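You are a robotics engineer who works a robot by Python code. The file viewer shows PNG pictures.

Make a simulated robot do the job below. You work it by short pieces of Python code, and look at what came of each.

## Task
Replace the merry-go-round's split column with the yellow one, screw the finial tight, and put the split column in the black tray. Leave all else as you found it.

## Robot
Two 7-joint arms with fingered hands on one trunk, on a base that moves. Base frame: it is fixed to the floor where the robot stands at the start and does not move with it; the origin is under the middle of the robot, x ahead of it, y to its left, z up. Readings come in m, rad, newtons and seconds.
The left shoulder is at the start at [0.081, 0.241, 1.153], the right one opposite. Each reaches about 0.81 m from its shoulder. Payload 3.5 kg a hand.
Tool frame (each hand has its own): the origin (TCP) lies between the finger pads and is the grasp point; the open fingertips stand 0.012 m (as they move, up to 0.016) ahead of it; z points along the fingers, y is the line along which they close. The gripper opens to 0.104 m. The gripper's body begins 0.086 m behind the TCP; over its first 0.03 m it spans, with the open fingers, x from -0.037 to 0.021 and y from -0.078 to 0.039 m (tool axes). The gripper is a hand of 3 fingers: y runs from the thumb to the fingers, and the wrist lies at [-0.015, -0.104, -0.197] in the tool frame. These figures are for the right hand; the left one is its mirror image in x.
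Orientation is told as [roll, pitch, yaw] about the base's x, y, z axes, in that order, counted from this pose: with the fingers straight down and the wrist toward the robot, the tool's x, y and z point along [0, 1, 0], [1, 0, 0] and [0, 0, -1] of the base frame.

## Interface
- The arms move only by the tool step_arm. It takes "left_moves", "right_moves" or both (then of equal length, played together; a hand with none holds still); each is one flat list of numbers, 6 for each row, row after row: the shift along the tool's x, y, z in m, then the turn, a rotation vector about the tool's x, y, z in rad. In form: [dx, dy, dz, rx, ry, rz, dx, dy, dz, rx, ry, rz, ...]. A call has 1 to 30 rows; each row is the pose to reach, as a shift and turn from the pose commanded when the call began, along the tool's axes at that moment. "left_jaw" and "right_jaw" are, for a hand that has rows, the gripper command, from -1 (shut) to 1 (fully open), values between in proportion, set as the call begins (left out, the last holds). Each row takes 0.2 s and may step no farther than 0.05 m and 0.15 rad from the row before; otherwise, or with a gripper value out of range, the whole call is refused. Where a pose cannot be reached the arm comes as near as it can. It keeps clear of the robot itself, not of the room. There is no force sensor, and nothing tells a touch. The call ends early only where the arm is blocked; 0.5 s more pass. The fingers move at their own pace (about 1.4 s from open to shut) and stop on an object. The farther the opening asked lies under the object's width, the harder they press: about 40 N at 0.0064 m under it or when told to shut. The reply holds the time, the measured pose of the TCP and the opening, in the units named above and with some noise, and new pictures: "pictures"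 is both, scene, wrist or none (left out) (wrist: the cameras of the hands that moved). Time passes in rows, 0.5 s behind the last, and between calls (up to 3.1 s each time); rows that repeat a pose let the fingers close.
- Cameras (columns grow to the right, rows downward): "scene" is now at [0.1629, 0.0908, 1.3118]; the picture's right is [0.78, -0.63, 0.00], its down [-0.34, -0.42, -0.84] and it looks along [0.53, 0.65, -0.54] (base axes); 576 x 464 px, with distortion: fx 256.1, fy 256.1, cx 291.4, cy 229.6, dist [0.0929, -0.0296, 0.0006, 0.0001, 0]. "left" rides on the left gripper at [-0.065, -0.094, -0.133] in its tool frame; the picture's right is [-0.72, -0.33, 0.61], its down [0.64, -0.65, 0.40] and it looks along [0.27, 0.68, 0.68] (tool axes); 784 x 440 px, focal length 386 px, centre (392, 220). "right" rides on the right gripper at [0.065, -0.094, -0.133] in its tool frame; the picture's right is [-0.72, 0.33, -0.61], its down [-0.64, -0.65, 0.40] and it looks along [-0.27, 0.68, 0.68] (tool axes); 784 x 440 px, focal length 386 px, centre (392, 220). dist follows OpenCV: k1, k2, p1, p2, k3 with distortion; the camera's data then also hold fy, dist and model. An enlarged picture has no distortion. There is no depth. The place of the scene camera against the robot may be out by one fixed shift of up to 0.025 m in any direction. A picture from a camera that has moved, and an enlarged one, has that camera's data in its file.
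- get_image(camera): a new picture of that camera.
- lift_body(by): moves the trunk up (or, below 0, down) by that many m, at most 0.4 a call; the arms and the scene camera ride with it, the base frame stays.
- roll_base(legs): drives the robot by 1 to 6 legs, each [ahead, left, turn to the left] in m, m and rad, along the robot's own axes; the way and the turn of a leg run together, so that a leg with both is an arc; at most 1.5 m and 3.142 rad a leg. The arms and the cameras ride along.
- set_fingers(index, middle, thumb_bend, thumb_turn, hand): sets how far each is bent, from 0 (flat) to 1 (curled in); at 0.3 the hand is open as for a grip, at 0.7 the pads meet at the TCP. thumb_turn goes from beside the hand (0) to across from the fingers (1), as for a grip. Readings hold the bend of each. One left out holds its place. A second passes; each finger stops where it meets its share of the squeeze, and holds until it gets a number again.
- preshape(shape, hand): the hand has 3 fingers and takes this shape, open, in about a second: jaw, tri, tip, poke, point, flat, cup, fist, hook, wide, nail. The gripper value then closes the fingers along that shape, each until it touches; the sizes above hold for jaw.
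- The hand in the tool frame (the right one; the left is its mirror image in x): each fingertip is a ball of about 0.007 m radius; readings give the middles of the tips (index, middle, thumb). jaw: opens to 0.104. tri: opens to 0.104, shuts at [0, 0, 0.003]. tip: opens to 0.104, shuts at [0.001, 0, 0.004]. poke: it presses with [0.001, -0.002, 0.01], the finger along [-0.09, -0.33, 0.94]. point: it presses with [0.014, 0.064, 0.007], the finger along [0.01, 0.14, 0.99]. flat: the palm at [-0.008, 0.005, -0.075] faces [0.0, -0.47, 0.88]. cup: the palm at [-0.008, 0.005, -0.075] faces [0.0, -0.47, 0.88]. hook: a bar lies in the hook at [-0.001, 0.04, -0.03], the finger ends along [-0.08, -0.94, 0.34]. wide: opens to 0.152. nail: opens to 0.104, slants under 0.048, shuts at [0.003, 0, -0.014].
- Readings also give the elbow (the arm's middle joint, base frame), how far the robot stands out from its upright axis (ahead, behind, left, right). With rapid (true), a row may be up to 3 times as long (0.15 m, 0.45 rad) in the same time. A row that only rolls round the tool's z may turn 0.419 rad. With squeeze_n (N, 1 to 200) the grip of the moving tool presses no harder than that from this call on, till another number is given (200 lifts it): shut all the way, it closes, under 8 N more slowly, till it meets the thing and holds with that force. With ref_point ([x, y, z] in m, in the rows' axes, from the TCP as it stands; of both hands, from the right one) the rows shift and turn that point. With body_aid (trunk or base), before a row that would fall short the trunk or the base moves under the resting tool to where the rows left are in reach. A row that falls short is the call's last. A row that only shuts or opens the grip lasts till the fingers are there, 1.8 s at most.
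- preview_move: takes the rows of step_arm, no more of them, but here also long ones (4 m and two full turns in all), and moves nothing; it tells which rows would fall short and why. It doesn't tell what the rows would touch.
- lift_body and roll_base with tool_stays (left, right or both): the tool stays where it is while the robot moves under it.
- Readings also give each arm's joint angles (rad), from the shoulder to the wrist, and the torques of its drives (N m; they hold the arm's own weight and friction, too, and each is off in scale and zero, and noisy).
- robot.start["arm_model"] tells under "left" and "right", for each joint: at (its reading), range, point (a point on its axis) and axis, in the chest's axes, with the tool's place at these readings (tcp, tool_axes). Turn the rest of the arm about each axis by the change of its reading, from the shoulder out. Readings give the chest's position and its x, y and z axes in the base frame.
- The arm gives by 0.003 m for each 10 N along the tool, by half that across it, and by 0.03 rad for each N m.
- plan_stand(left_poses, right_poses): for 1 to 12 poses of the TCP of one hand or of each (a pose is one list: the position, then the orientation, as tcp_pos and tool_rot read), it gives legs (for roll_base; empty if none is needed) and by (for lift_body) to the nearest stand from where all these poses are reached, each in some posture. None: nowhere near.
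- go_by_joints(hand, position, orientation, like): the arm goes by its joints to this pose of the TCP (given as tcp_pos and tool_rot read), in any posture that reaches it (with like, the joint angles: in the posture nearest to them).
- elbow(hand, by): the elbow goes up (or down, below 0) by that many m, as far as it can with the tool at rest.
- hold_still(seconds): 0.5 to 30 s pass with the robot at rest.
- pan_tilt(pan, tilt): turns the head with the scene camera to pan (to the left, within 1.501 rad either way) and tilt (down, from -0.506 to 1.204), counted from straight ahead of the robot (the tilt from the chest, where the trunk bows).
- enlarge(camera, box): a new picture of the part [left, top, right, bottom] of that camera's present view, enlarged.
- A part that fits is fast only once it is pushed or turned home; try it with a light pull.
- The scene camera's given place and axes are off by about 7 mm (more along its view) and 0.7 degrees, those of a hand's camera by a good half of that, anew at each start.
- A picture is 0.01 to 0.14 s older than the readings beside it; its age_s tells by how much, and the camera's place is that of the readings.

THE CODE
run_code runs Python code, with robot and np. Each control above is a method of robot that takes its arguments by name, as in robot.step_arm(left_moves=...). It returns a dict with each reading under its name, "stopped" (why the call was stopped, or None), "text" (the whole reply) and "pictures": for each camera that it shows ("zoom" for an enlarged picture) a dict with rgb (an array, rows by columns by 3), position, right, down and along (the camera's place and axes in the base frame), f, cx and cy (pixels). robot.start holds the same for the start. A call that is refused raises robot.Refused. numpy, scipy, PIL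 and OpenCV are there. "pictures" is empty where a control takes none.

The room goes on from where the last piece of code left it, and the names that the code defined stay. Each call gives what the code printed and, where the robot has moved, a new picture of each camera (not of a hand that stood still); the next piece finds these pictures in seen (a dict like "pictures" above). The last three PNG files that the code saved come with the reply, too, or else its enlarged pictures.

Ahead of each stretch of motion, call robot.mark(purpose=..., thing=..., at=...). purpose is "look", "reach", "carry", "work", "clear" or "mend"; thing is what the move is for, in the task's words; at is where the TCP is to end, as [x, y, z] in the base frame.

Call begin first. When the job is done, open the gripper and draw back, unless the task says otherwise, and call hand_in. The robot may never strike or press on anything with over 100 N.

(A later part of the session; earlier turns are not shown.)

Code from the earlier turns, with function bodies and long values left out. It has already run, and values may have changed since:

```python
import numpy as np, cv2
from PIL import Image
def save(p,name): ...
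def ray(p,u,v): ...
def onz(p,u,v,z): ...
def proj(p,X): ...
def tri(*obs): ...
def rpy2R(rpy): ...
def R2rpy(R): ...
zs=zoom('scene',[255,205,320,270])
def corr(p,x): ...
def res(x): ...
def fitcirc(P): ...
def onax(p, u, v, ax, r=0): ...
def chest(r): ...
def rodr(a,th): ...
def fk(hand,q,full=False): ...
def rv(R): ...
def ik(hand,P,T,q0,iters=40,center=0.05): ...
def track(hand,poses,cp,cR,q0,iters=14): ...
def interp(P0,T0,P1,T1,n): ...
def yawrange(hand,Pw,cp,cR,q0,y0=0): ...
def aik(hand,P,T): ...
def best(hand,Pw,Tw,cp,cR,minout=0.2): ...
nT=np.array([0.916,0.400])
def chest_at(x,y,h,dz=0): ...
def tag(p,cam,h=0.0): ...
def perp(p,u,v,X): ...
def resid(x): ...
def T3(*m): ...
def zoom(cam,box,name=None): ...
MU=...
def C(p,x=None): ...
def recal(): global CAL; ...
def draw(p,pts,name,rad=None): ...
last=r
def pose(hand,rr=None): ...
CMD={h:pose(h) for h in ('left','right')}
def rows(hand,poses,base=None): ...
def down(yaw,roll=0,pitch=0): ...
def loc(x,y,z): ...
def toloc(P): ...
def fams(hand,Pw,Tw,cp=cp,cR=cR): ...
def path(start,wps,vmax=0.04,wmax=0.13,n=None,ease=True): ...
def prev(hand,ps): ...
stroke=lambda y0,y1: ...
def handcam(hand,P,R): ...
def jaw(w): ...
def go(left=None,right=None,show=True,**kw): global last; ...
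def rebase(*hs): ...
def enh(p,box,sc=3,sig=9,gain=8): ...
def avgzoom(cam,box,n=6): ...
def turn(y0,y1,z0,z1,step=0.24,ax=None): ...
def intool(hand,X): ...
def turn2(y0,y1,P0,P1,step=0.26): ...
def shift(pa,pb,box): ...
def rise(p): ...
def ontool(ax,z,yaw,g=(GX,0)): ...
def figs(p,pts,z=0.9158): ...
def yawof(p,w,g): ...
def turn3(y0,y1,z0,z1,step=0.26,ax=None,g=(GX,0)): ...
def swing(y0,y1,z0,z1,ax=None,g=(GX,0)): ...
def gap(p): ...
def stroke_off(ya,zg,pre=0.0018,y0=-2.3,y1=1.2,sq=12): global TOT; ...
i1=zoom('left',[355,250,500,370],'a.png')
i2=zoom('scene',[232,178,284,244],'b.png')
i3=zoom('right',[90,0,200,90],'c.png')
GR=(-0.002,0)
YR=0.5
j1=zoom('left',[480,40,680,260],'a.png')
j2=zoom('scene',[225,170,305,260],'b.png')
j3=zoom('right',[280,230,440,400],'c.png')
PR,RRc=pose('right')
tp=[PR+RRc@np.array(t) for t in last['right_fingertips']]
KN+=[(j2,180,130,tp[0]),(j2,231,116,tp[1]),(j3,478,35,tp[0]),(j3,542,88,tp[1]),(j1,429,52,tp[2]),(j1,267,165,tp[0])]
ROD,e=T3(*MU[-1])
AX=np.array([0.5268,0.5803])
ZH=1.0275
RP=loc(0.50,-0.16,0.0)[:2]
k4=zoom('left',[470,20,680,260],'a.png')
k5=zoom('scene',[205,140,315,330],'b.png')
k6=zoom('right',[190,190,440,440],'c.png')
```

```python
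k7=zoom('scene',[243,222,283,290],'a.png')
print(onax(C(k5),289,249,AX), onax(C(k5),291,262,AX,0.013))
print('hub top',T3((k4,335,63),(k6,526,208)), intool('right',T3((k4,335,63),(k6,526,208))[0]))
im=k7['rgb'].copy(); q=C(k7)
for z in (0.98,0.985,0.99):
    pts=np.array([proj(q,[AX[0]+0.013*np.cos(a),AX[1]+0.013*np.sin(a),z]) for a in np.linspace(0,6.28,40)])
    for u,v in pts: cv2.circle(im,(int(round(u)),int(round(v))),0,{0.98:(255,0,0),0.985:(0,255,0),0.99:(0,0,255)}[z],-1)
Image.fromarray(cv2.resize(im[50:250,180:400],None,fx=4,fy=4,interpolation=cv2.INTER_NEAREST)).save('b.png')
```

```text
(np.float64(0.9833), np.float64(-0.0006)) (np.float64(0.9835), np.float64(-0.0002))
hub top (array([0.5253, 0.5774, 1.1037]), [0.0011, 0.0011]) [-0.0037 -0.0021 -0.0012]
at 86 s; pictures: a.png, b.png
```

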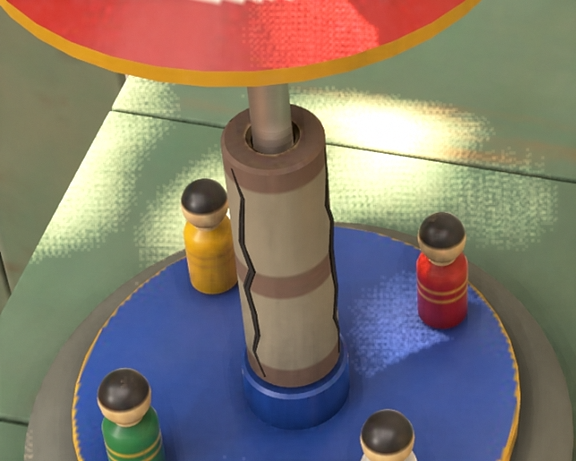

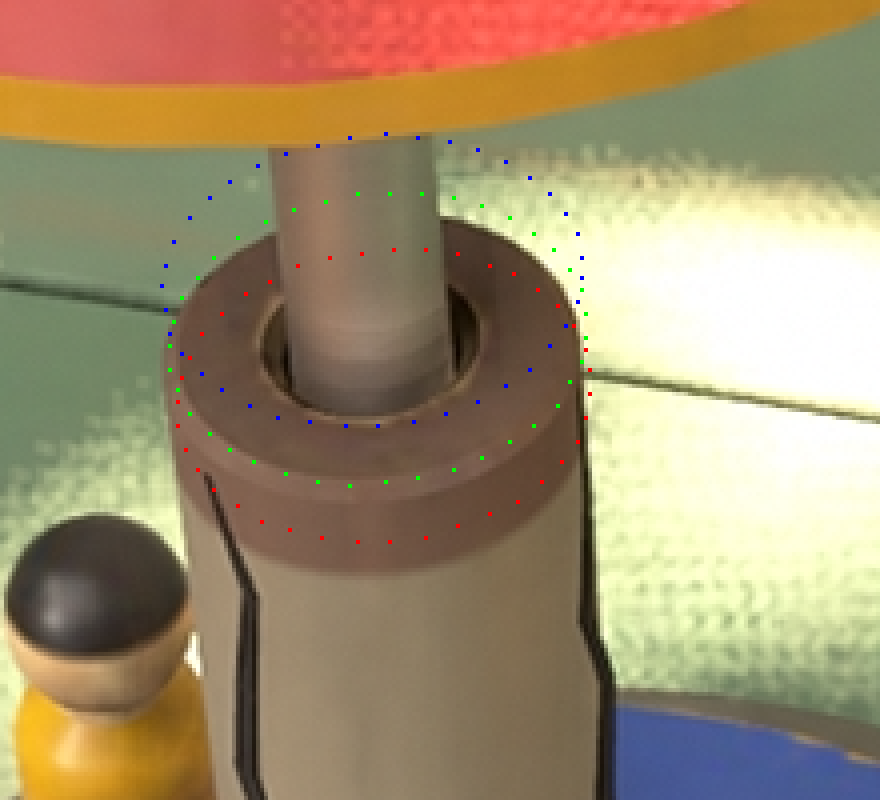

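```python
print([T3(*MU[i])[0][2].round(4) for i in (7,10)], onax(C(zs),280,410,np.array([0.5244,0.5848]),0.079))
ZT=0.839; YT=0.3
p1=ontool(RP,ZT+0.0435+0.006,YT,GR)
ps=path(CMD['right'],[(loc(0.495,-0.04,1.10),down(0.42)),(loc(0.50,-0.145,1.0),down(0.32)),(p1[0]+[0,0,0.03],p1[1]),p1],vmax=0.04)
ps+=[ontool(RP,ZT+0.0435+0.002,YT,GR),ontool(RP,ZT+0.0435-0.0015,YT,GR)]
for P,R in ps: print(toloc(P))
t=prev('right',ps); print(t)
if t.startswith('every'):
    rr=go(right=ps)
    l1=zoom('scene',[340,220,480,380],'a.png'); l2=zoom('right',[190,190,440,440],'b.png')
```

```text
[np.float64(0.8363), np.float64(0.836)] (np.float64(0.8386), np.float64(0.0003))
[0.4928 0.0417 1.1014]
[ 0.4938 -0.0018  1.1009]
[ 0.495  -0.0403  1.1   ]
[ 0.4968 -0.0776  1.086 ]
[ 0.4987 -0.113   1.0541]
[ 0.5    -0.1387  1.0158]
[ 0.4998 -0.1506  0.9783]
[ 0.4994 -0.1574  0.9352]
[ 0.4994 -0.1581  0.9033]
[ 0.4994 -0.1581  0.8885]
[ 0.4994 -0.1581  0.8845]
[ 0.4994 -0.1581  0.881 ]
every row is in reach
right t 88.6 pos [0.6592 0.4007 0.8823] err mm [-0.5  0.2  1.3] rot err [0.002 0.003 0.004] w 0.021 
   q [1.459, 0.89, -1.503, 2.117, -2.347, 1.162, -2.096] tau [9.0, 0.23, 5.31, -0.14, -0.31, -0.06, 0.01] 
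   tips [[0.0059, 0.0145, 0.0046], [-0.0111, 0.0155, 0.0035], [-0.0002, -0.0196, 0.0029]]
at 89 s; pictures: scene, right, a.png, b.png
```

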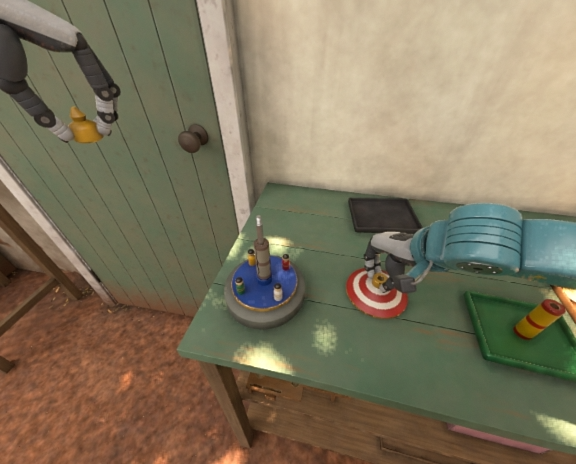

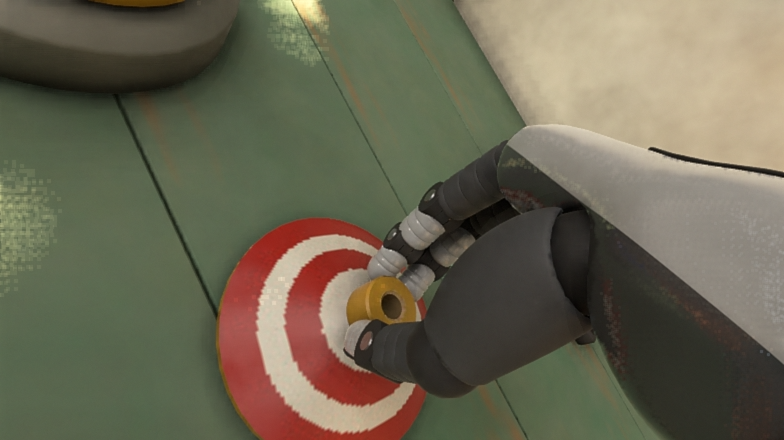

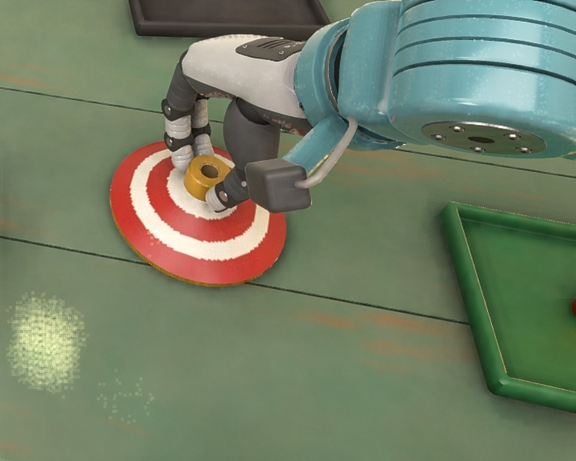

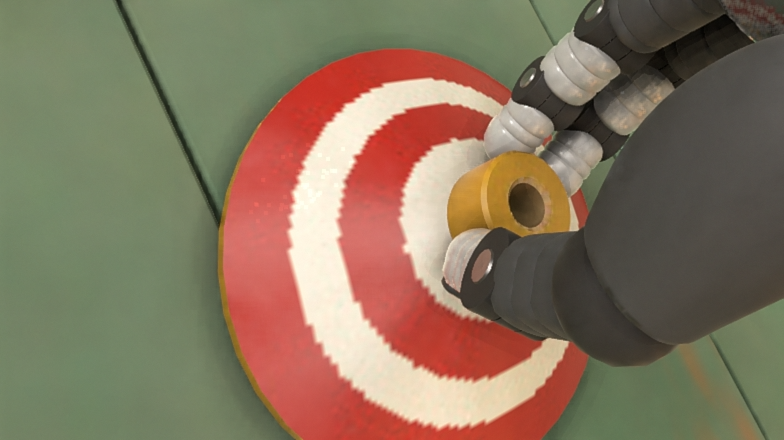

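```python
def plane(p,a,b):
    q=C(p); o,d1=ray(q,*a); _,d2=ray(q,*b); n=np.cross(d1,d2); return o,n/np.linalg.norm(n)
o,n=plane(l1,(0,237),(468,323))
for uv in [(118,0),(216,220)]:
    o2,d=ray(C(l2),*uv); t=((o-o2)@n)/(d@n); print(o2+t*d)
X,e=T3((l1,209,171),(l2,527,206)); print('hub top',X,e)
print(rr['text'][-700:])
```

```text
[0.5796 0.4685 0.8305]
[0.6031 0.4085 0.8334]
hub top [0.6568 0.3961 0.8881] [0.001, 0.001]
ripper_width: 0.021
right_shape: jaw
right_bend: [0.65, 0.64, 0.6, 1.0]
right_fingertips: [[0.0059, 0.0145, 0.0046], [-0.0111, 0.0155, 0.0035], [-0.0002, -0.0196, 0.0029]]
right_joint angles: [1.459, 0.89, -1.503, 2.117, -2.347, 1.162, -2.096]
right_joint torques: [9.0, 0.23, 5.31, -0.14, -0.31, -0.06, 0.01]
right_elbow: [0.6523, 0.0342, 1.0958]
right joints allow a turn about the tool's z of: [5.411, -0.524]
trunk travel left (down, up): [-0.25, 0.504]
robot x, y, heading: [0.1596, 0.2445, 0.609]
stands out: [0.558, 0.24, 0.554, 0.52]
chest position: [0.2082, 0.2788, 1.1572]
chest axes: [[0.8084, 0.5637, -0.1692], [-0.572, 0.8203, 0.0], [0.1388, 0.0968, 0.9856]]
head pan, tilt: [0.0, 0.723]
at 89 s; pictures: none, as the robot has not moved
```

```python
rr=go(right=[ontool(RP,0.878,YT,GR)])
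l3=zoom('right',[190,190,440,440],'b.png')
```

```text
right t 89.1 pos [0.659  0.4014 0.8809] err mm [-0.7  0.9  2.9] rot err [0.006 0.001 0.004] w 0.0212 
   q [1.454, 0.888, -1.503, 2.115, -2.353, 1.159, -2.094] tau [7.59, 0.54, 3.77, -0.51, -0.21, -0.03, 0.04] 
   tips [[0.0072, 0.0138, 0.0036], [-0.01, 0.0147, 0.0037], [0.0006, -0.0204, 0.0027]]
at 89 s; pictures: scene, b.png
```

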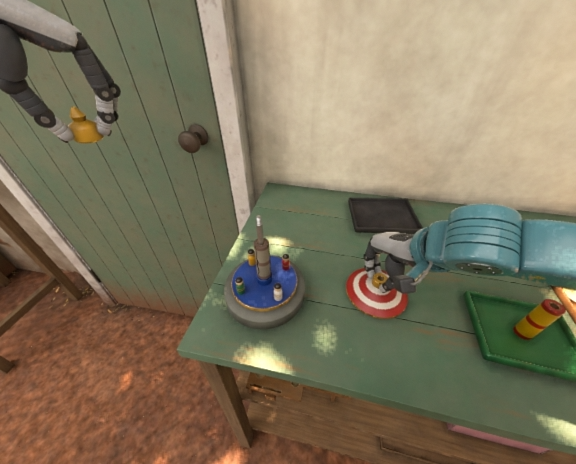

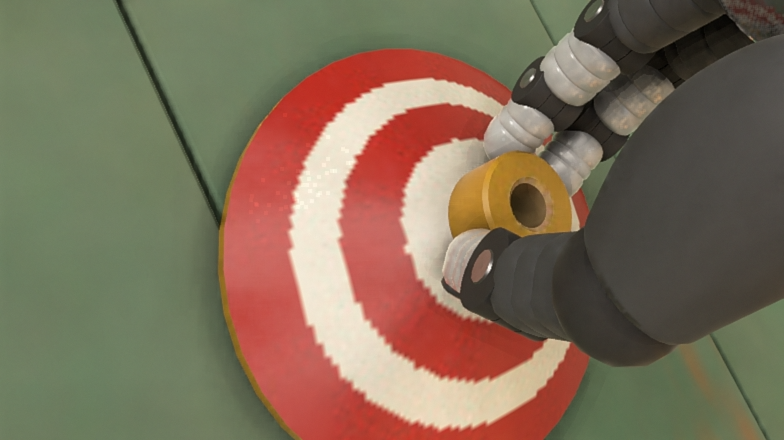

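```python
robot.mark(purpose='reach',thing='split column',at=[float(AX[0]),float(AX[1]),0.978])
a=ontool(RP,0.883,YT,GR)
ps=[a,ontool(RP,0.887,YT,GR)]
ps+=path(ps[-1],[ontool(RP,0.93,YT,GR),(loc(0.497,-0.08,1.03),down(0.4)),(loc(0.493,0.02,1.07),down(YR)),ontool(AX,1.055,YR,GR),ontool(AX,1.005,YR,GR)],vmax=0.038)
for P,R in ps: print(toloc(P))
t=prev('right',ps); print(t)
if t.startswith('every'):
    rr=go(right=ps,right_jaw=jaw(0.054))
    m1=zoom('left',[480,40,680,260],'a.png'); m2=zoom('scene',[340,250,420,335],'b.png'); m3=zoom('right',[250,220,450,400],'c.png')
```

```text
[ 0.4994 -0.1581  0.883 ]
[ 0.4994 -0.1581  0.887 ]
[ 0.4994 -0.1581  0.9118]
[ 0.4993 -0.1533  0.9522]
[ 0.4985 -0.1273  0.9902]
[ 0.4974 -0.0918  1.0216]
[ 0.496  -0.0565  1.0446]
[ 0.4942 -0.0148  1.0637]
[0.4928 0.0285 1.0695]
[0.4923 0.0671 1.054 ]
[0.4923 0.0671 1.0246]
[0.4923 0.0671 1.005 ]
every row is in reach
right t 91.8 pos [0.5231 0.5818 1.0053] err mm [-1.9  0.6  0.3] rot err [-0.001  0.003 -0.   ] w 0.0528 
   q [1.766, 0.195, -1.436, 1.768, -2.086, 1.393, -2.049] tau [12.42, -0.07, 7.02, -0.59, -0.54, -0.2, 0.07] 
   tips [[0.0074, 0.0342, 0.0042], [-0.0104, 0.0341, 0.0039], [0.0001, -0.0343, 0.0037]]
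at 92 s; pictures: scene, right, a.png, b.png, c.png
```

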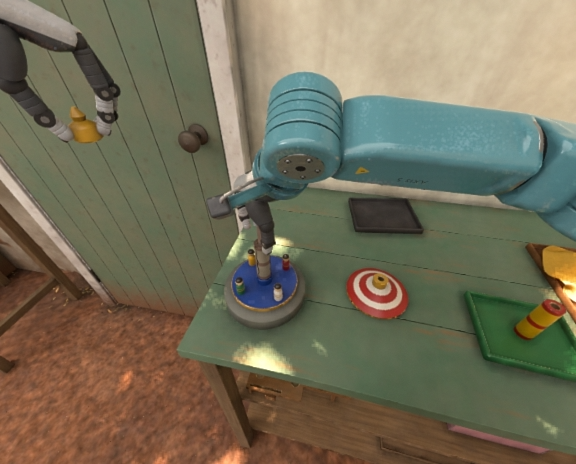

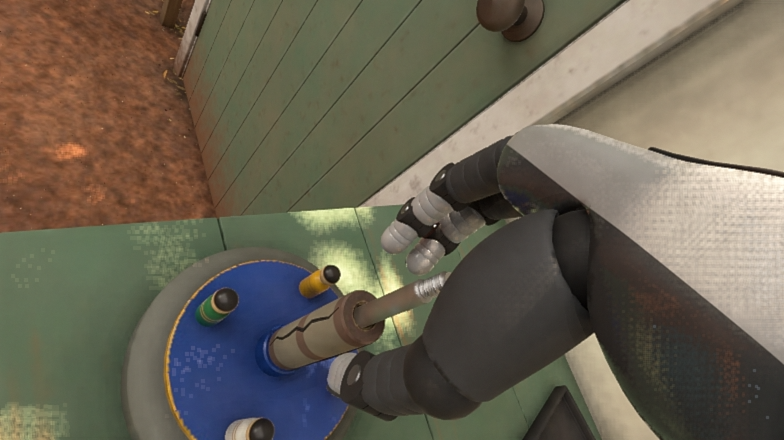

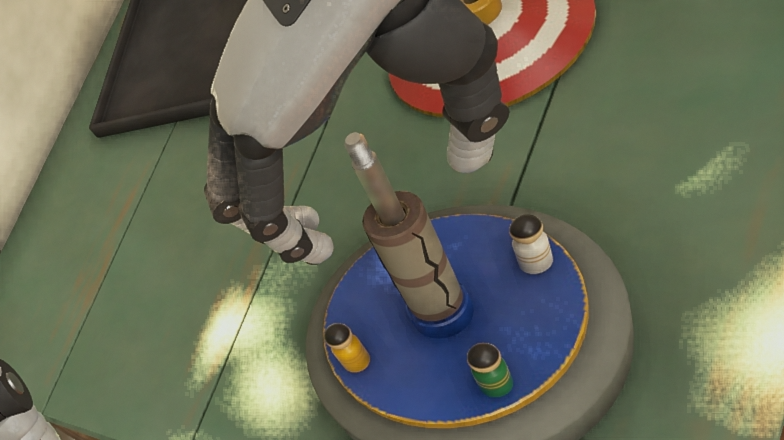

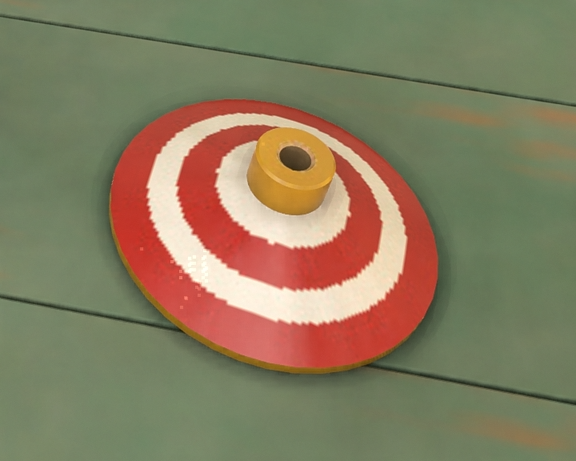

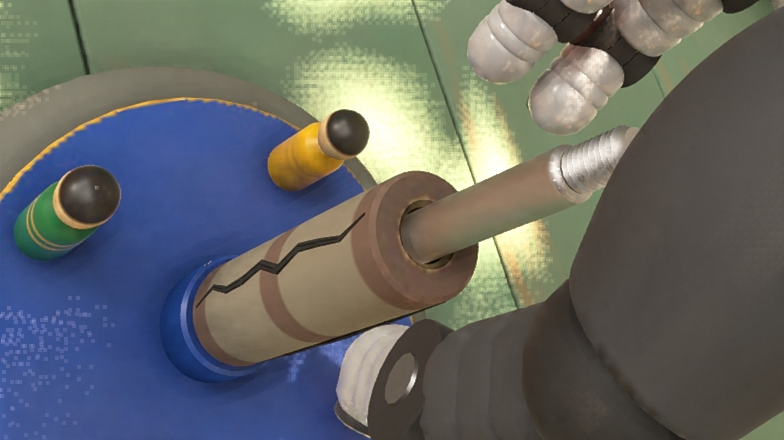

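```python
CMD['right']=(CMD['right'][0]+[-0.0013,0.0003,0.0007],CMD['right'][1])
ZC=0.978
rr=go(right=[ontool(AX,z,YR,GR) for z in (0.992,0.981,ZC)])
if np.linalg.norm(pose('right')[0]-CMD['right'][0])<0.0025:
    rr=go(right=[CMD['right']],right_jaw=-1,squeeze_n=12)
n1=zoom('left',[480,40,680,260],'a.png'); n2=zoom('scene',[215,200,315,330],'b.png'); n3=zoom('right',[250,220,450,400],'c.png')
```

```text
right t 92.9 pos [0.525  0.5802 0.9776] err mm [-0.  -1.  -0.4] rot err [ 0.001  0.004 -0.   ] w 0.0528 
   q [1.719, 0.209, -1.477, 1.785, -2.142, 1.356, -2.028] tau [12.23, 0.3, 7.05, -0.59, -0.51, -0.05, 0.11] 
   tips [[0.0074, 0.0342, 0.0042], [-0.0104, 0.0341, 0.0039], [0.0001, -0.0343, 0.0037]]
right t 94.9 pos [0.5253 0.5803 0.9776] err mm [ 0.3 -0.9 -0.4] rot err [-0.     0.002 -0.   ] w 0.0203 
   q [1.721, 0.209, -1.477, 1.785, -2.142, 1.356, -2.028] tau [11.84, -0.67, 7.09, -0.07, -0.32, -0.16, 0.05] 
   tips [[0.006, 0.0161, 0.0031], [-0.0108, 0.0155, 0.0035], [-0.0004, -0.0166, 0.0032]]
at 95 s; pictures: scene, right, a.png, b.png, c.png
```

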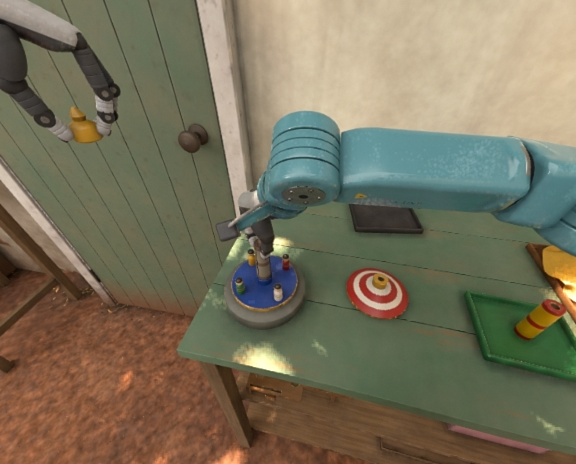

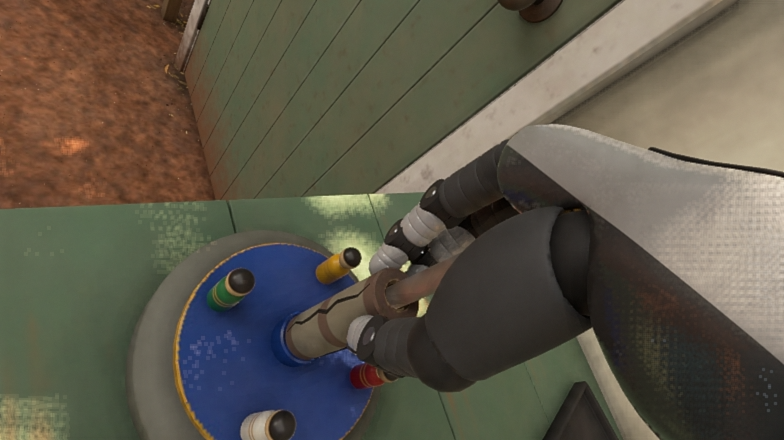

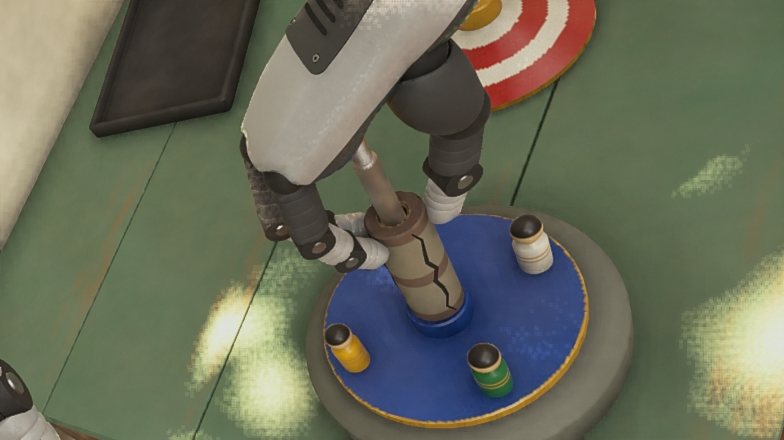

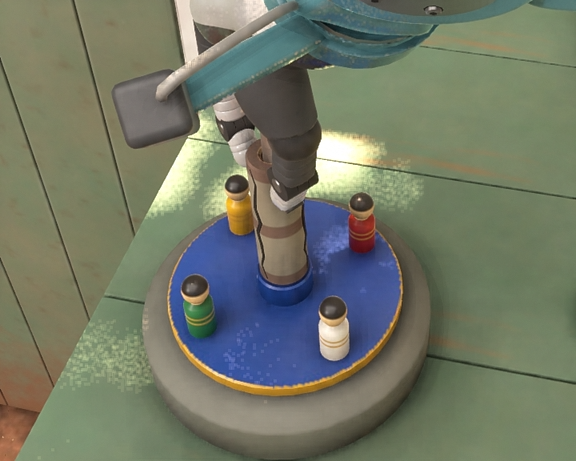

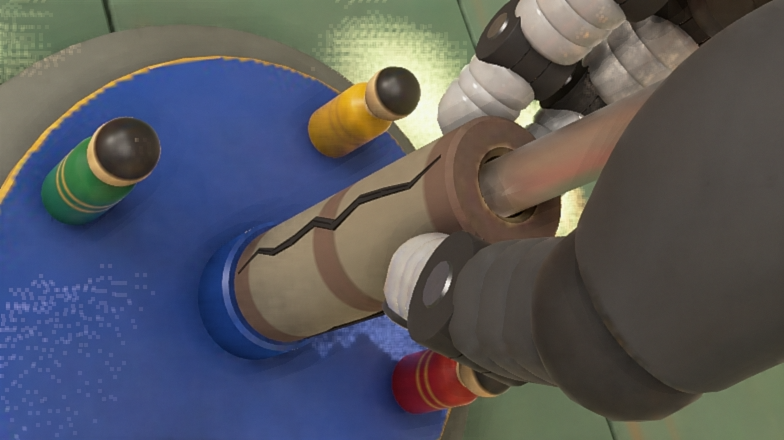

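```python
robot.mark(purpose='carry',thing='split column',at=[0.895,0.468,0.922])
rr=go(right=[ontool(AX,ZC+d,YR,GR) for d in (0.004,0.014,0.03,0.05,0.072,0.094,0.116,0.135,0.149,0.156)])
o1=zoom('left',[480,0,680,260],'a.png'); o2=zoom('scene',[215,130,315,330],'b.png'); o3=zoom('right',[250,220,450,400],'c.png')
```

```text
right t 97.2 pos [0.5256 0.5804 1.1344] err mm [ 0.6 -0.8  0.4] rot err [-0.     0.004 -0.   ] w 0.019 
   q [1.991, 0.154, -1.271, 1.602, -1.838, 1.529, -2.185] tau [13.25, 0.1, 6.53, -2.09, -0.38, -0.16, 0.0] 
   tips [[0.0061, 0.0152, 0.0039], [-0.0108, 0.0155, 0.0035], [0.0005, -0.0174, 0.0025]]
at 97 s; pictures: scene, right, a.png, b.png, c.png
```

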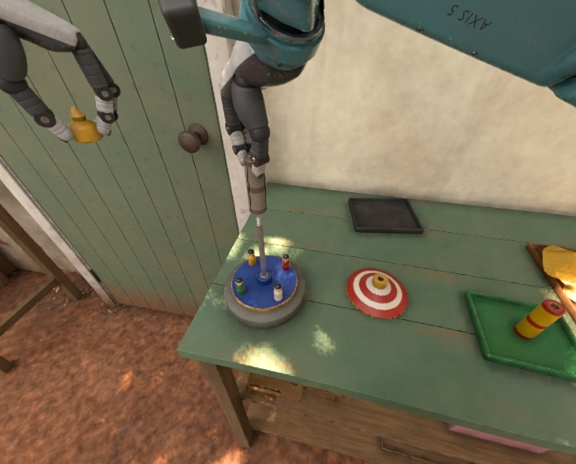

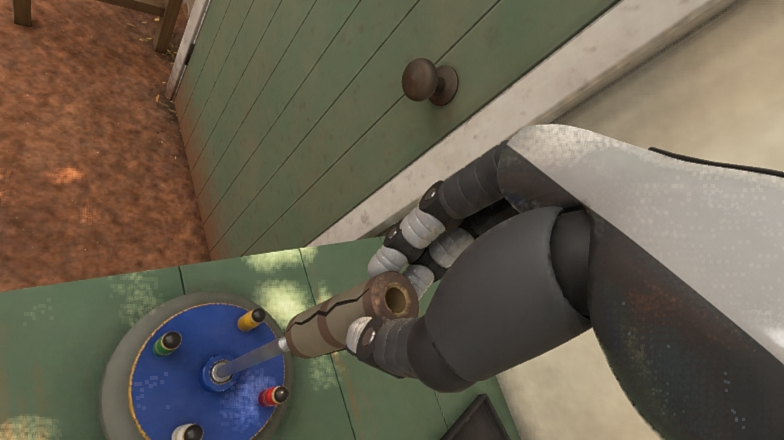

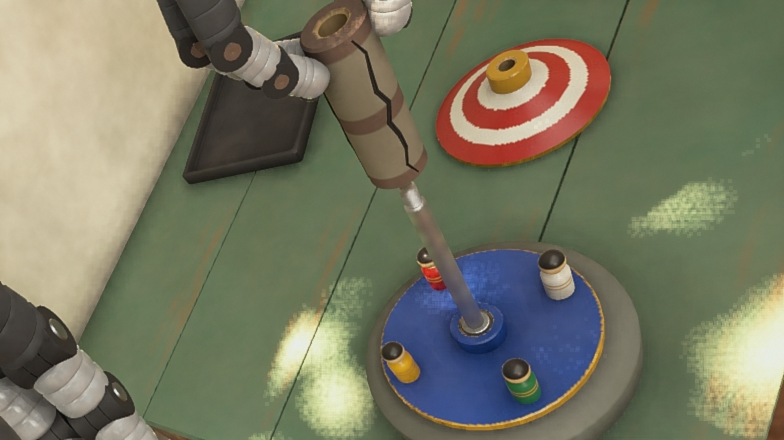

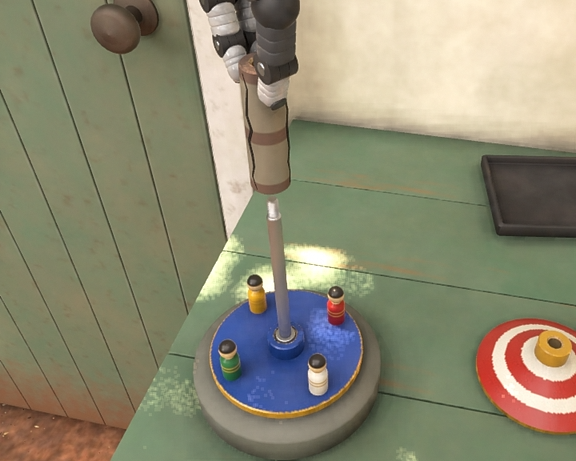

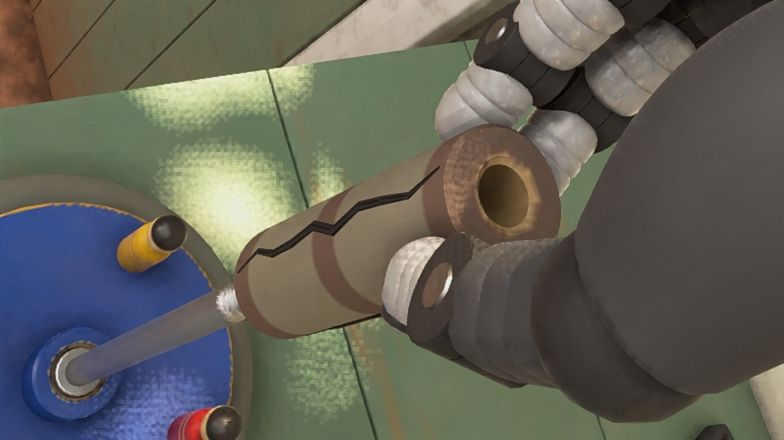

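```python
o4=zoom('scene',[238,190,278,236],'a.png'); o5=zoom('left',[520,70,600,150],'b.png')
cs=np.array([T3(*MU[i])[0] for i in (4,5,14,13)]); print(cs); BT=cs.mean(0)[:2]; print(BT,toloc([*BT,0]))
X,e=T3((o1,333,24),(o3,503,195)); print('col top',X,e,intool('right',X))
BP=BT-0.012*nT; YB=0.1
p1=ontool(BP,0.9215+0.008,YB,GR)
ps=path(CMD['right'],[(loc(0.53,0.0,1.135),down(0.42)),(loc(0.68,-0.18,1.04),down(0.18)),(p1[0]+[0,0,0.035],p1[1]),p1],vmax=0.04)
ps+=[ontool(BP,0.9215+0.003,YB,GR),ontool(BP,0.9215-0.001,YB,GR)]
for P,R in ps: print(toloc(P))
print(prev('right',ps))
```

```text
[[1.0136 0.4422 0.8518]
 [0.9021 0.3698 0.8517]
 [0.8133 0.5084 0.8506]
 [0.9237 0.5801 0.8516]]
[0.9132 0.4751] [ 0.75   -0.2419  0.    ]
col top [0.5264 0.5773 1.1392] [0.0012, 0.0012] [-0.0021 -0.0025 -0.0048]
[0.5028 0.0467 1.1346]
[0.5227 0.011  1.135 ]
[ 0.5453 -0.0213  1.1332]
[ 0.5692 -0.0528  1.1248]
[ 0.594  -0.0836  1.1107]
[ 0.6191 -0.1131  1.0926]
[ 0.6439 -0.1412  1.0722]
[ 0.668  -0.1673  1.0509]
[ 0.6922 -0.1925  1.0295]
[ 0.7198 -0.2199  1.0036]
[ 0.7372 -0.2367  0.9727]
[ 0.7381 -0.2376  0.9448]
[ 0.7381 -0.2376  0.9295]
[ 0.7381 -0.2376  0.9245]
[ 0.7381 -0.2376  0.9205]
every row is in reach
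at 97 s; pictures: scene, a.png, b.png
```

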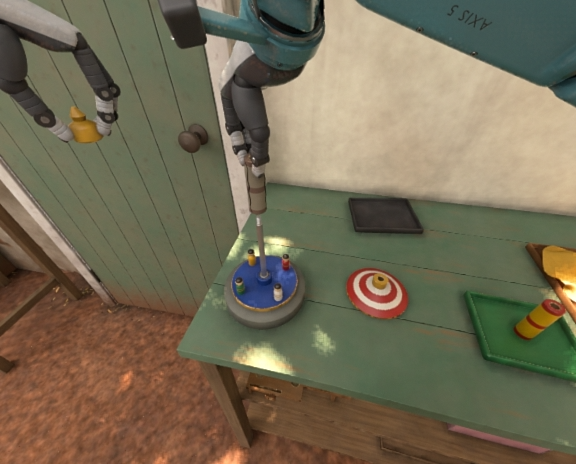

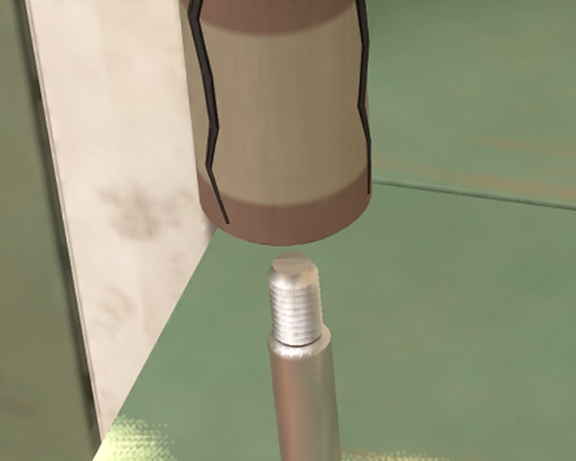

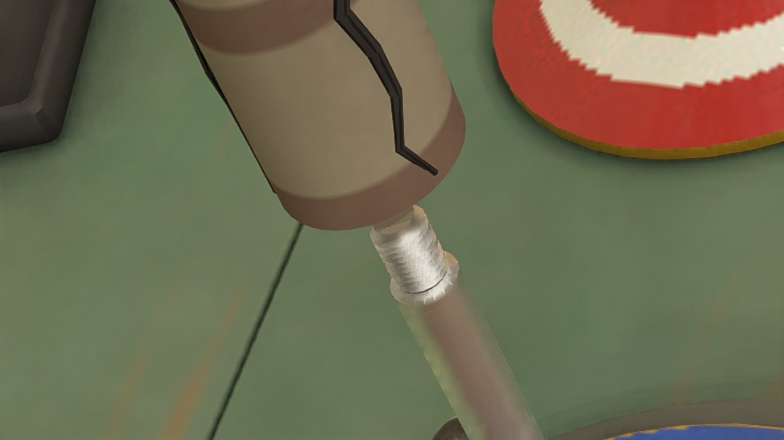

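```python
robot.mark(purpose='carry',thing='split column',at=[float(BP[0]),float(BP[1]),0.921])
rr=go(right=ps)
q1=zoom('right',[200,220,450,440],'a.png'); q2=zoom('scene',[335,160,435,245],'b.png'); q3=zoom('left',[420,0,540,120],'c.png')
```

```text
right t 100.7 pos [0.9012 0.4745 0.9221] err mm [0.3 2.6 1.6] rot err [ 0.008 -0.005  0.009] w 0.0192 
   q [1.602, 0.405, -1.361, 0.775, -1.951, 0.956, -2.838] tau [11.45, 0.16, 3.37, -0.72, -0.13, 0.28, -0.11] 
   tips [[0.0061, 0.0152, 0.0039], [-0.0108, 0.0155, 0.0035], [0.0, -0.0173, 0.003]]
at 101 s; pictures: scene, right, a.png, b.png, c.png
```

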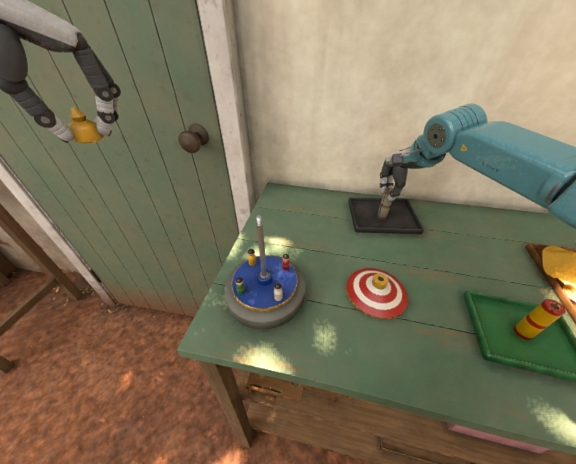

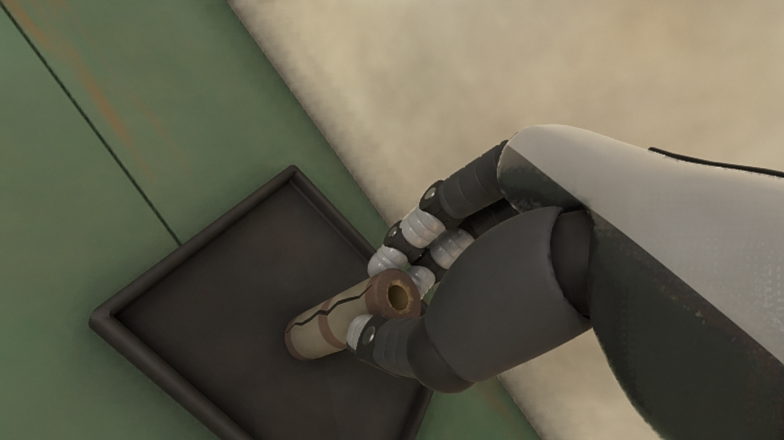

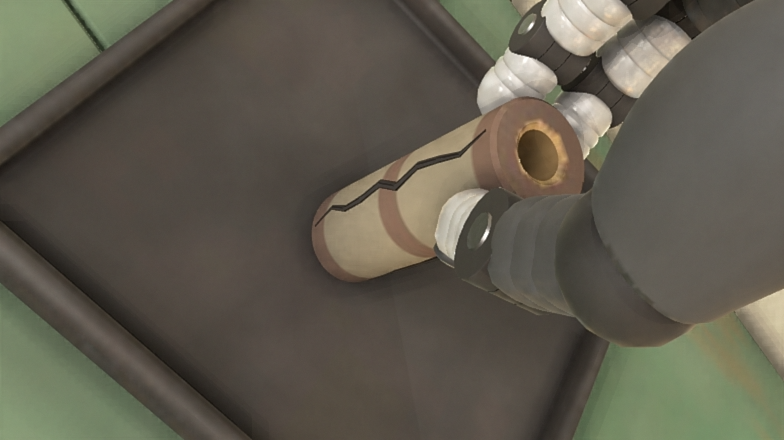

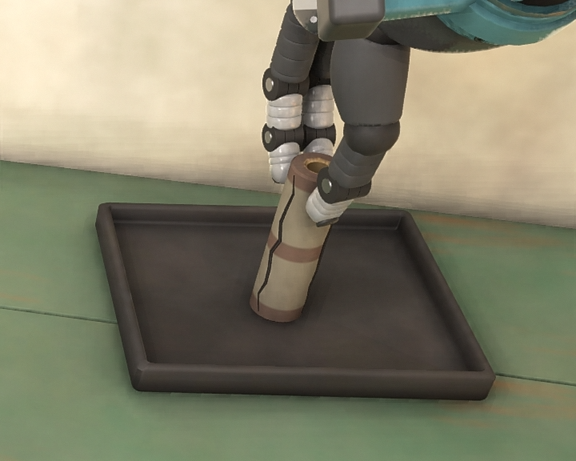

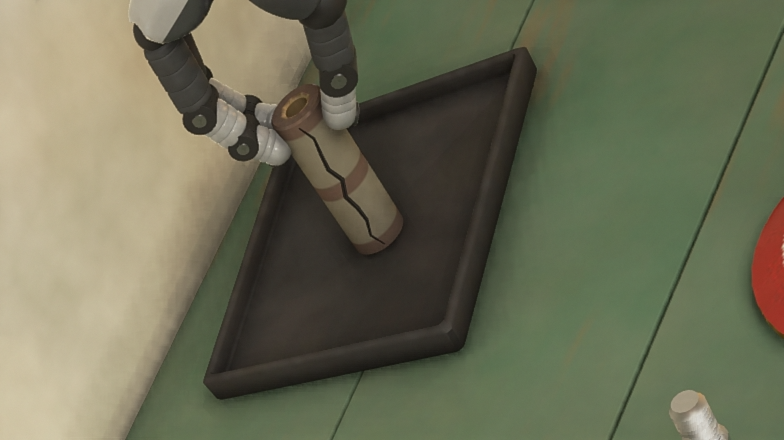

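```python
YC=T3(*MU[0])[0]; print(YC); YY=0.05
YCx=YC[:2].copy()
ps=[ontool(BP,0.9225,YB,GR),ontool(BP,0.926,YB,GR)]
ps+=path(ps[-1],[ontool(BP,0.962,YB,GR),(loc(0.60,-0.30,0.99),down(0.07)),ontool(YCx,0.972,YY,GR),ontool(YCx,0.95,YY,GR)],vmax=0.04)
for P,R in ps: print(toloc(P))
t=prev('right',ps+[ontool(YCx,0.921,YY,GR)]); print(t)
if t.startswith('every'):
    robot.mark(purpose='reach',thing='yellow column',at=[float(YCx[0]),float(YCx[1]),0.922])
    rr=go(right=ps,right_jaw=jaw(0.054))
    r1=zoom('right',[250,220,450,400],'a.png'); r2=zoom('scene',[480,250,576,360],'b.png'); r3=zoom('scene',[335,160,435,245],'c.png')
```

```text
[0.7244 0.1604 0.9281]
[ 0.7381 -0.2376  0.9225]
[ 0.7381 -0.2376  0.926 ]
[ 0.7381 -0.2376  0.9495]
[ 0.7338 -0.2394  0.9686]
[ 0.7086 -0.2507  0.9785]
[ 0.6695 -0.2682  0.9853]
[ 0.6272 -0.2874  0.9891]
[ 0.5913 -0.3041  0.99  ]
[ 0.5525 -0.3227  0.9894]
[ 0.5099 -0.3434  0.9879]
[ 0.4693 -0.3633  0.9852]
[ 0.4366 -0.3794  0.9811]
[ 0.4175 -0.3888  0.9754]
[ 0.415  -0.3901  0.9652]
[ 0.415  -0.3901  0.95  ]
every row is in reach
right t 104.2 pos [0.7235 0.1599 0.9489] err mm [ 0.4 -2.  -1.1] rot err [-0.     0.004  0.005] w 0.0533 
   q [1.473, 1.721, -1.36, 2.302, -1.951, 0.963, -2.48] tau [3.53, 1.76, 5.64, -1.54, -0.32, -0.42, 0.07] 
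   tips [[0.0059, 0.0342, 0.0026], [-0.0115, 0.034, 0.0037], [-0.0003, -0.0348, 0.0027]]
at 104 s; pictures: scene, right, a.png, b.png, c.png
```

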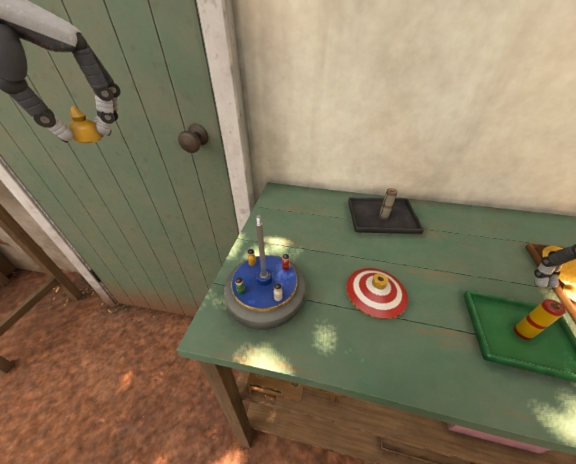

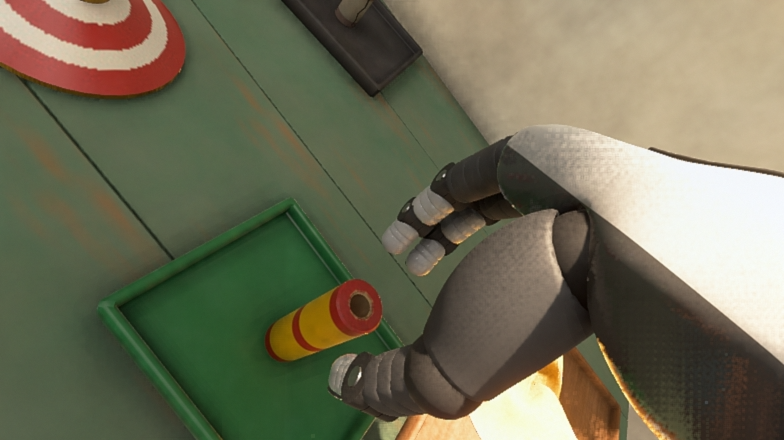

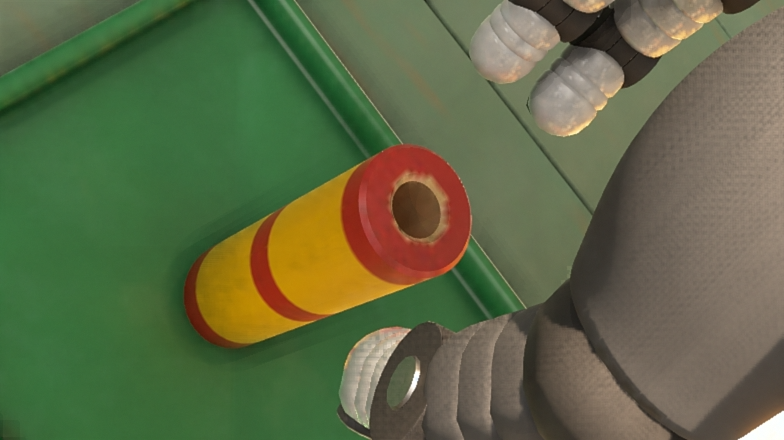

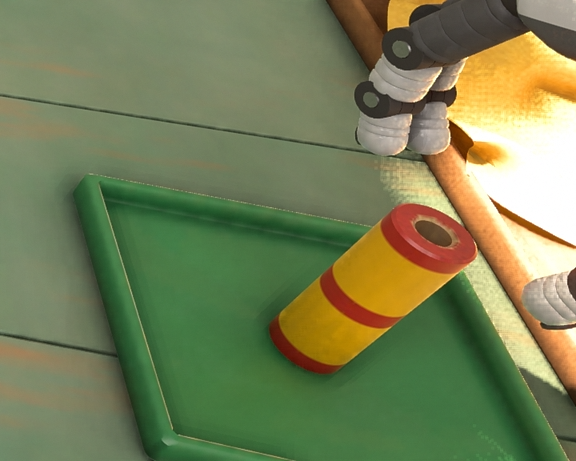

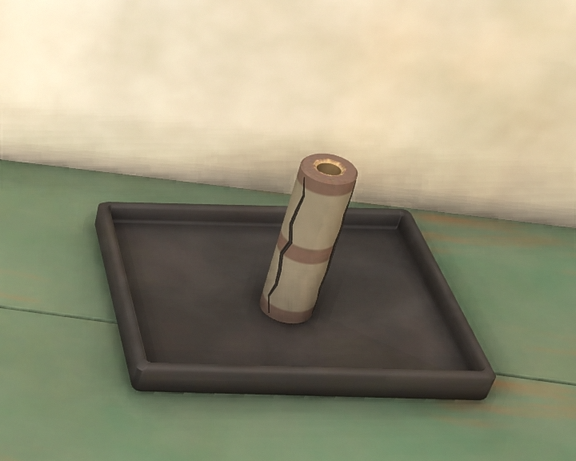

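```python
X,e=T3((r1,416,210),(r2,433,233)); print(X,e,intool('right',X))
print(onz(C(r1),416,210,0.928),onz(C(r2),433,233,0.928))
PR,RRc=pose('right'); tp=[PR+RRc@np.array(t) for t in last['right_fingertips']]
draw(r2,tp,'a.png',0.007); draw(r1,tp,'b.png',0.007)
# size check of top face in the hand camera
for z in (0.924,0.928,0.932):
    print(z,fitcirc([onz(C(r1),u,v,z-0.001) for u,v in [(408,145),(450,165),(470,210),(462,254),(425,279)]]),fitcirc([onz(C(r1),u,v,z) for u,v in [(392,205),(413,181),(440,212),(419,239)]]))
for z in (0.838,0.842,0.846):
    print(z,fitcirc([onz(C(r1),u,v,z+0.001) for u,v in [(198,257),(185,285),(187,315),(205,339),(230,348)]]),fitcirc([onz(C(r2),u,v,z+0.001) for u,v in [(272,322),(271,338),(285,358),(310,372),(333,373)]]))
```

```text
[0.7224 0.1614 0.931 ] [0.0009, 0.0009] [0.0018 0.0002 0.0179]
[0.7257 0.162  0.928 ] [0.7247 0.1596 0.928 ]
a.png 379.4 131.5
a.png 421.0 131.9
a.png 547.7 294.6
b.png 504.8 48.2
b.png 560.9 103.2
b.png 389.6 379.0
0.924 (array([0.7296, 0.1623]), np.float64(0.01361387485645353), np.float64(0.00018249981718171382)) (array([0.7288, 0.1623]), np.float64(0.005810110209243939), np.float64(5.2140759890988674e-05))
0.928 (array([0.7266, 0.1621]), np.float64(0.013266969166265257), np.float64(0.00017784939797202935)) (array([0.7258, 0.1621]), np.float64(0.005661109087345704), np.float64(5.080360255197997e-05))
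0.932 (array([0.7236, 0.1619]), np.float64(0.012920063476082589), np.float64(0.00017319897876037424)) (array([0.7228, 0.1619]), np.float64(0.005512107965504669), np.float64(4.946644516111518e-05))
0.838 (array([0.7279, 0.1619]), np.float64(0.01356448165313954), np.float64(0.00010630748594452066)) (array([0.7288, 0.1573]), np.float64(0.012870922546269915), np.float64(0.00019589942722124214))
0.842 (array([0.726 , 0.1618]), np.float64(0.013339321613988145), np.float64(0.00010454286283555735)) (array([0.725, 0.159]), np.float64(0.012757539487613793), np.float64(0.00019417370217413368))
0.846 (array([0.7241, 0.1617]), np.float64(0.013114161574812369), np.float64(0.000102778239702268)) (array([0.7212, 0.1608]), np.float64(0.012644156428695211), np.float64(0.00019244797687100607))
at 104 s; pictures: a.png, b.png
```

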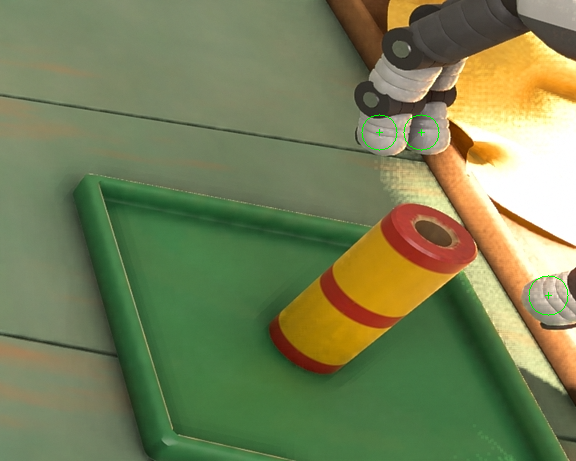

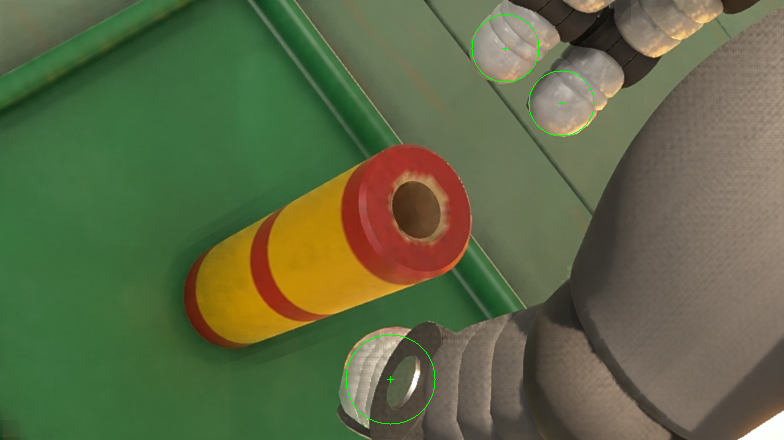

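```python
YCx=np.array([0.7243,0.1615]); ZY=0.9232; bias=np.array([0,0.0012])
rr=go(right=[ontool(YCx+bias,z,YY,GR) for z in (0.937,0.926,ZY)])
d=pose('right')[0]-ontool(YCx,ZY,YY,GR)[0]; print(d)
if np.linalg.norm(d)<0.0022:
    rr=go(right=[CMD['right']],right_jaw=-1,squeeze_n=12)
s1=zoom('right',[250,220,450,400],'a.png'); s2=zoom('scene',[480,250,576,360],'b.png')
```

```text
right t 105.3 pos [0.7237 0.1655 0.9198] err mm [ 0.6  1.2 -3.4] rot err [-0.001  0.005  0.005] w 0.0533 
   q [1.419, 1.696, -1.412, 2.295, -2.059, 0.897, -2.416] tau [3.99, 3.36, 6.29, 0.01, -0.36, -0.24, 0.1] 
   tips [[0.0059, 0.0342, 0.0026], [-0.0115, 0.034, 0.0037], [-0.0003, -0.0348, 0.0027]]
[ 0.0006  0.0024 -0.0034]
at 105 s; pictures: scene, right, a.png, b.png
```

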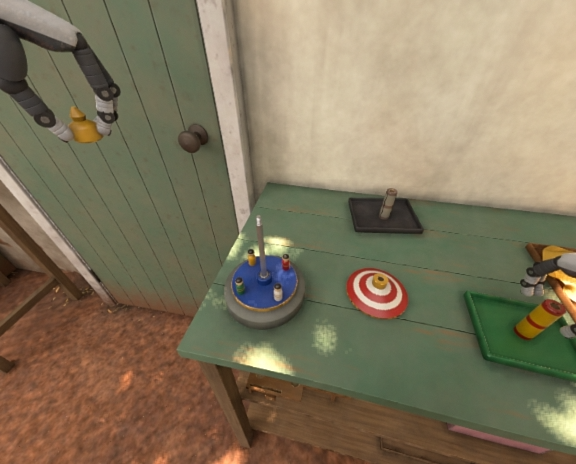

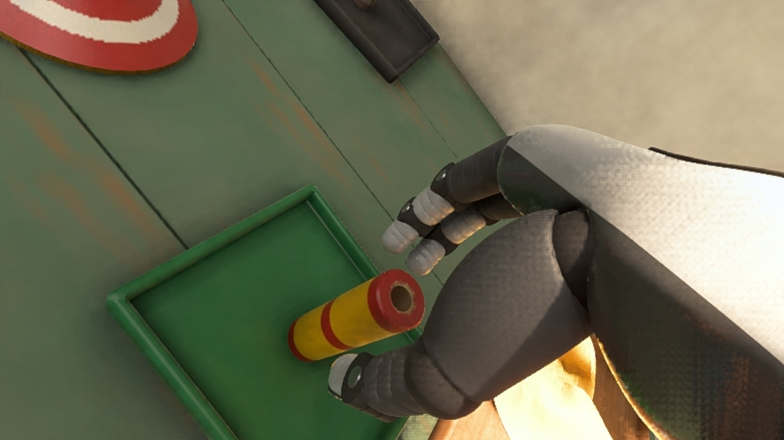

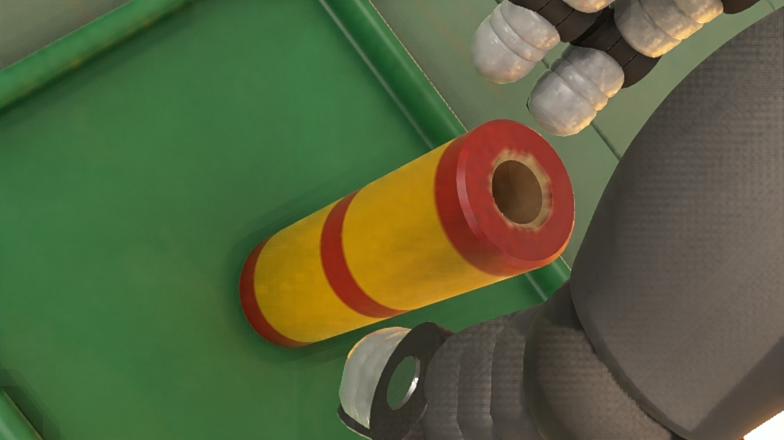

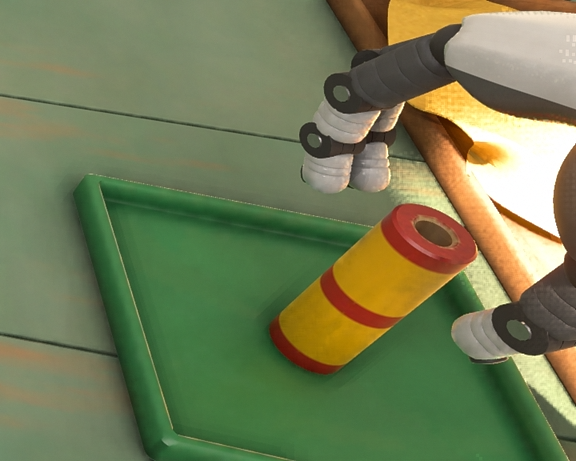

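```python
X,e=T3((s1,517,192),(s2,433,233)); print(X,e,intool('right',X))
P=CMD['right'][0]+[0,-0.0005,0.0015]
rr=go(right=[(P,CMD['right'][1])]*5,right_jaw=-1,squeeze_n=12)
s3=zoom('right',[250,220,450,400],'a.png'); s4=zoom('scene',[480,250,576,360],'b.png')
```

```text
[0.7199 0.1625 0.9334] [0.001, 0.001] [ 0.0001 -0.0049 -0.0135]
right t 106.7 pos [0.7238 0.164  0.9226] err mm [ 0.7  0.2 -2.1] rot err [-0.001  0.005  0.005] w 0.0211 
   q [1.421, 1.7, -1.407, 2.293, -2.051, 0.901, -2.423] tau [4.3, 2.37, 6.21, -0.29, -0.17, -0.27, 0.03] 
   tips [[0.0065, 0.0174, 0.0044], [-0.0108, 0.0148, 0.0042], [-0.0006, -0.0202, 0.003]]
at 107 s; pictures: scene, right, a.png, b.png
```

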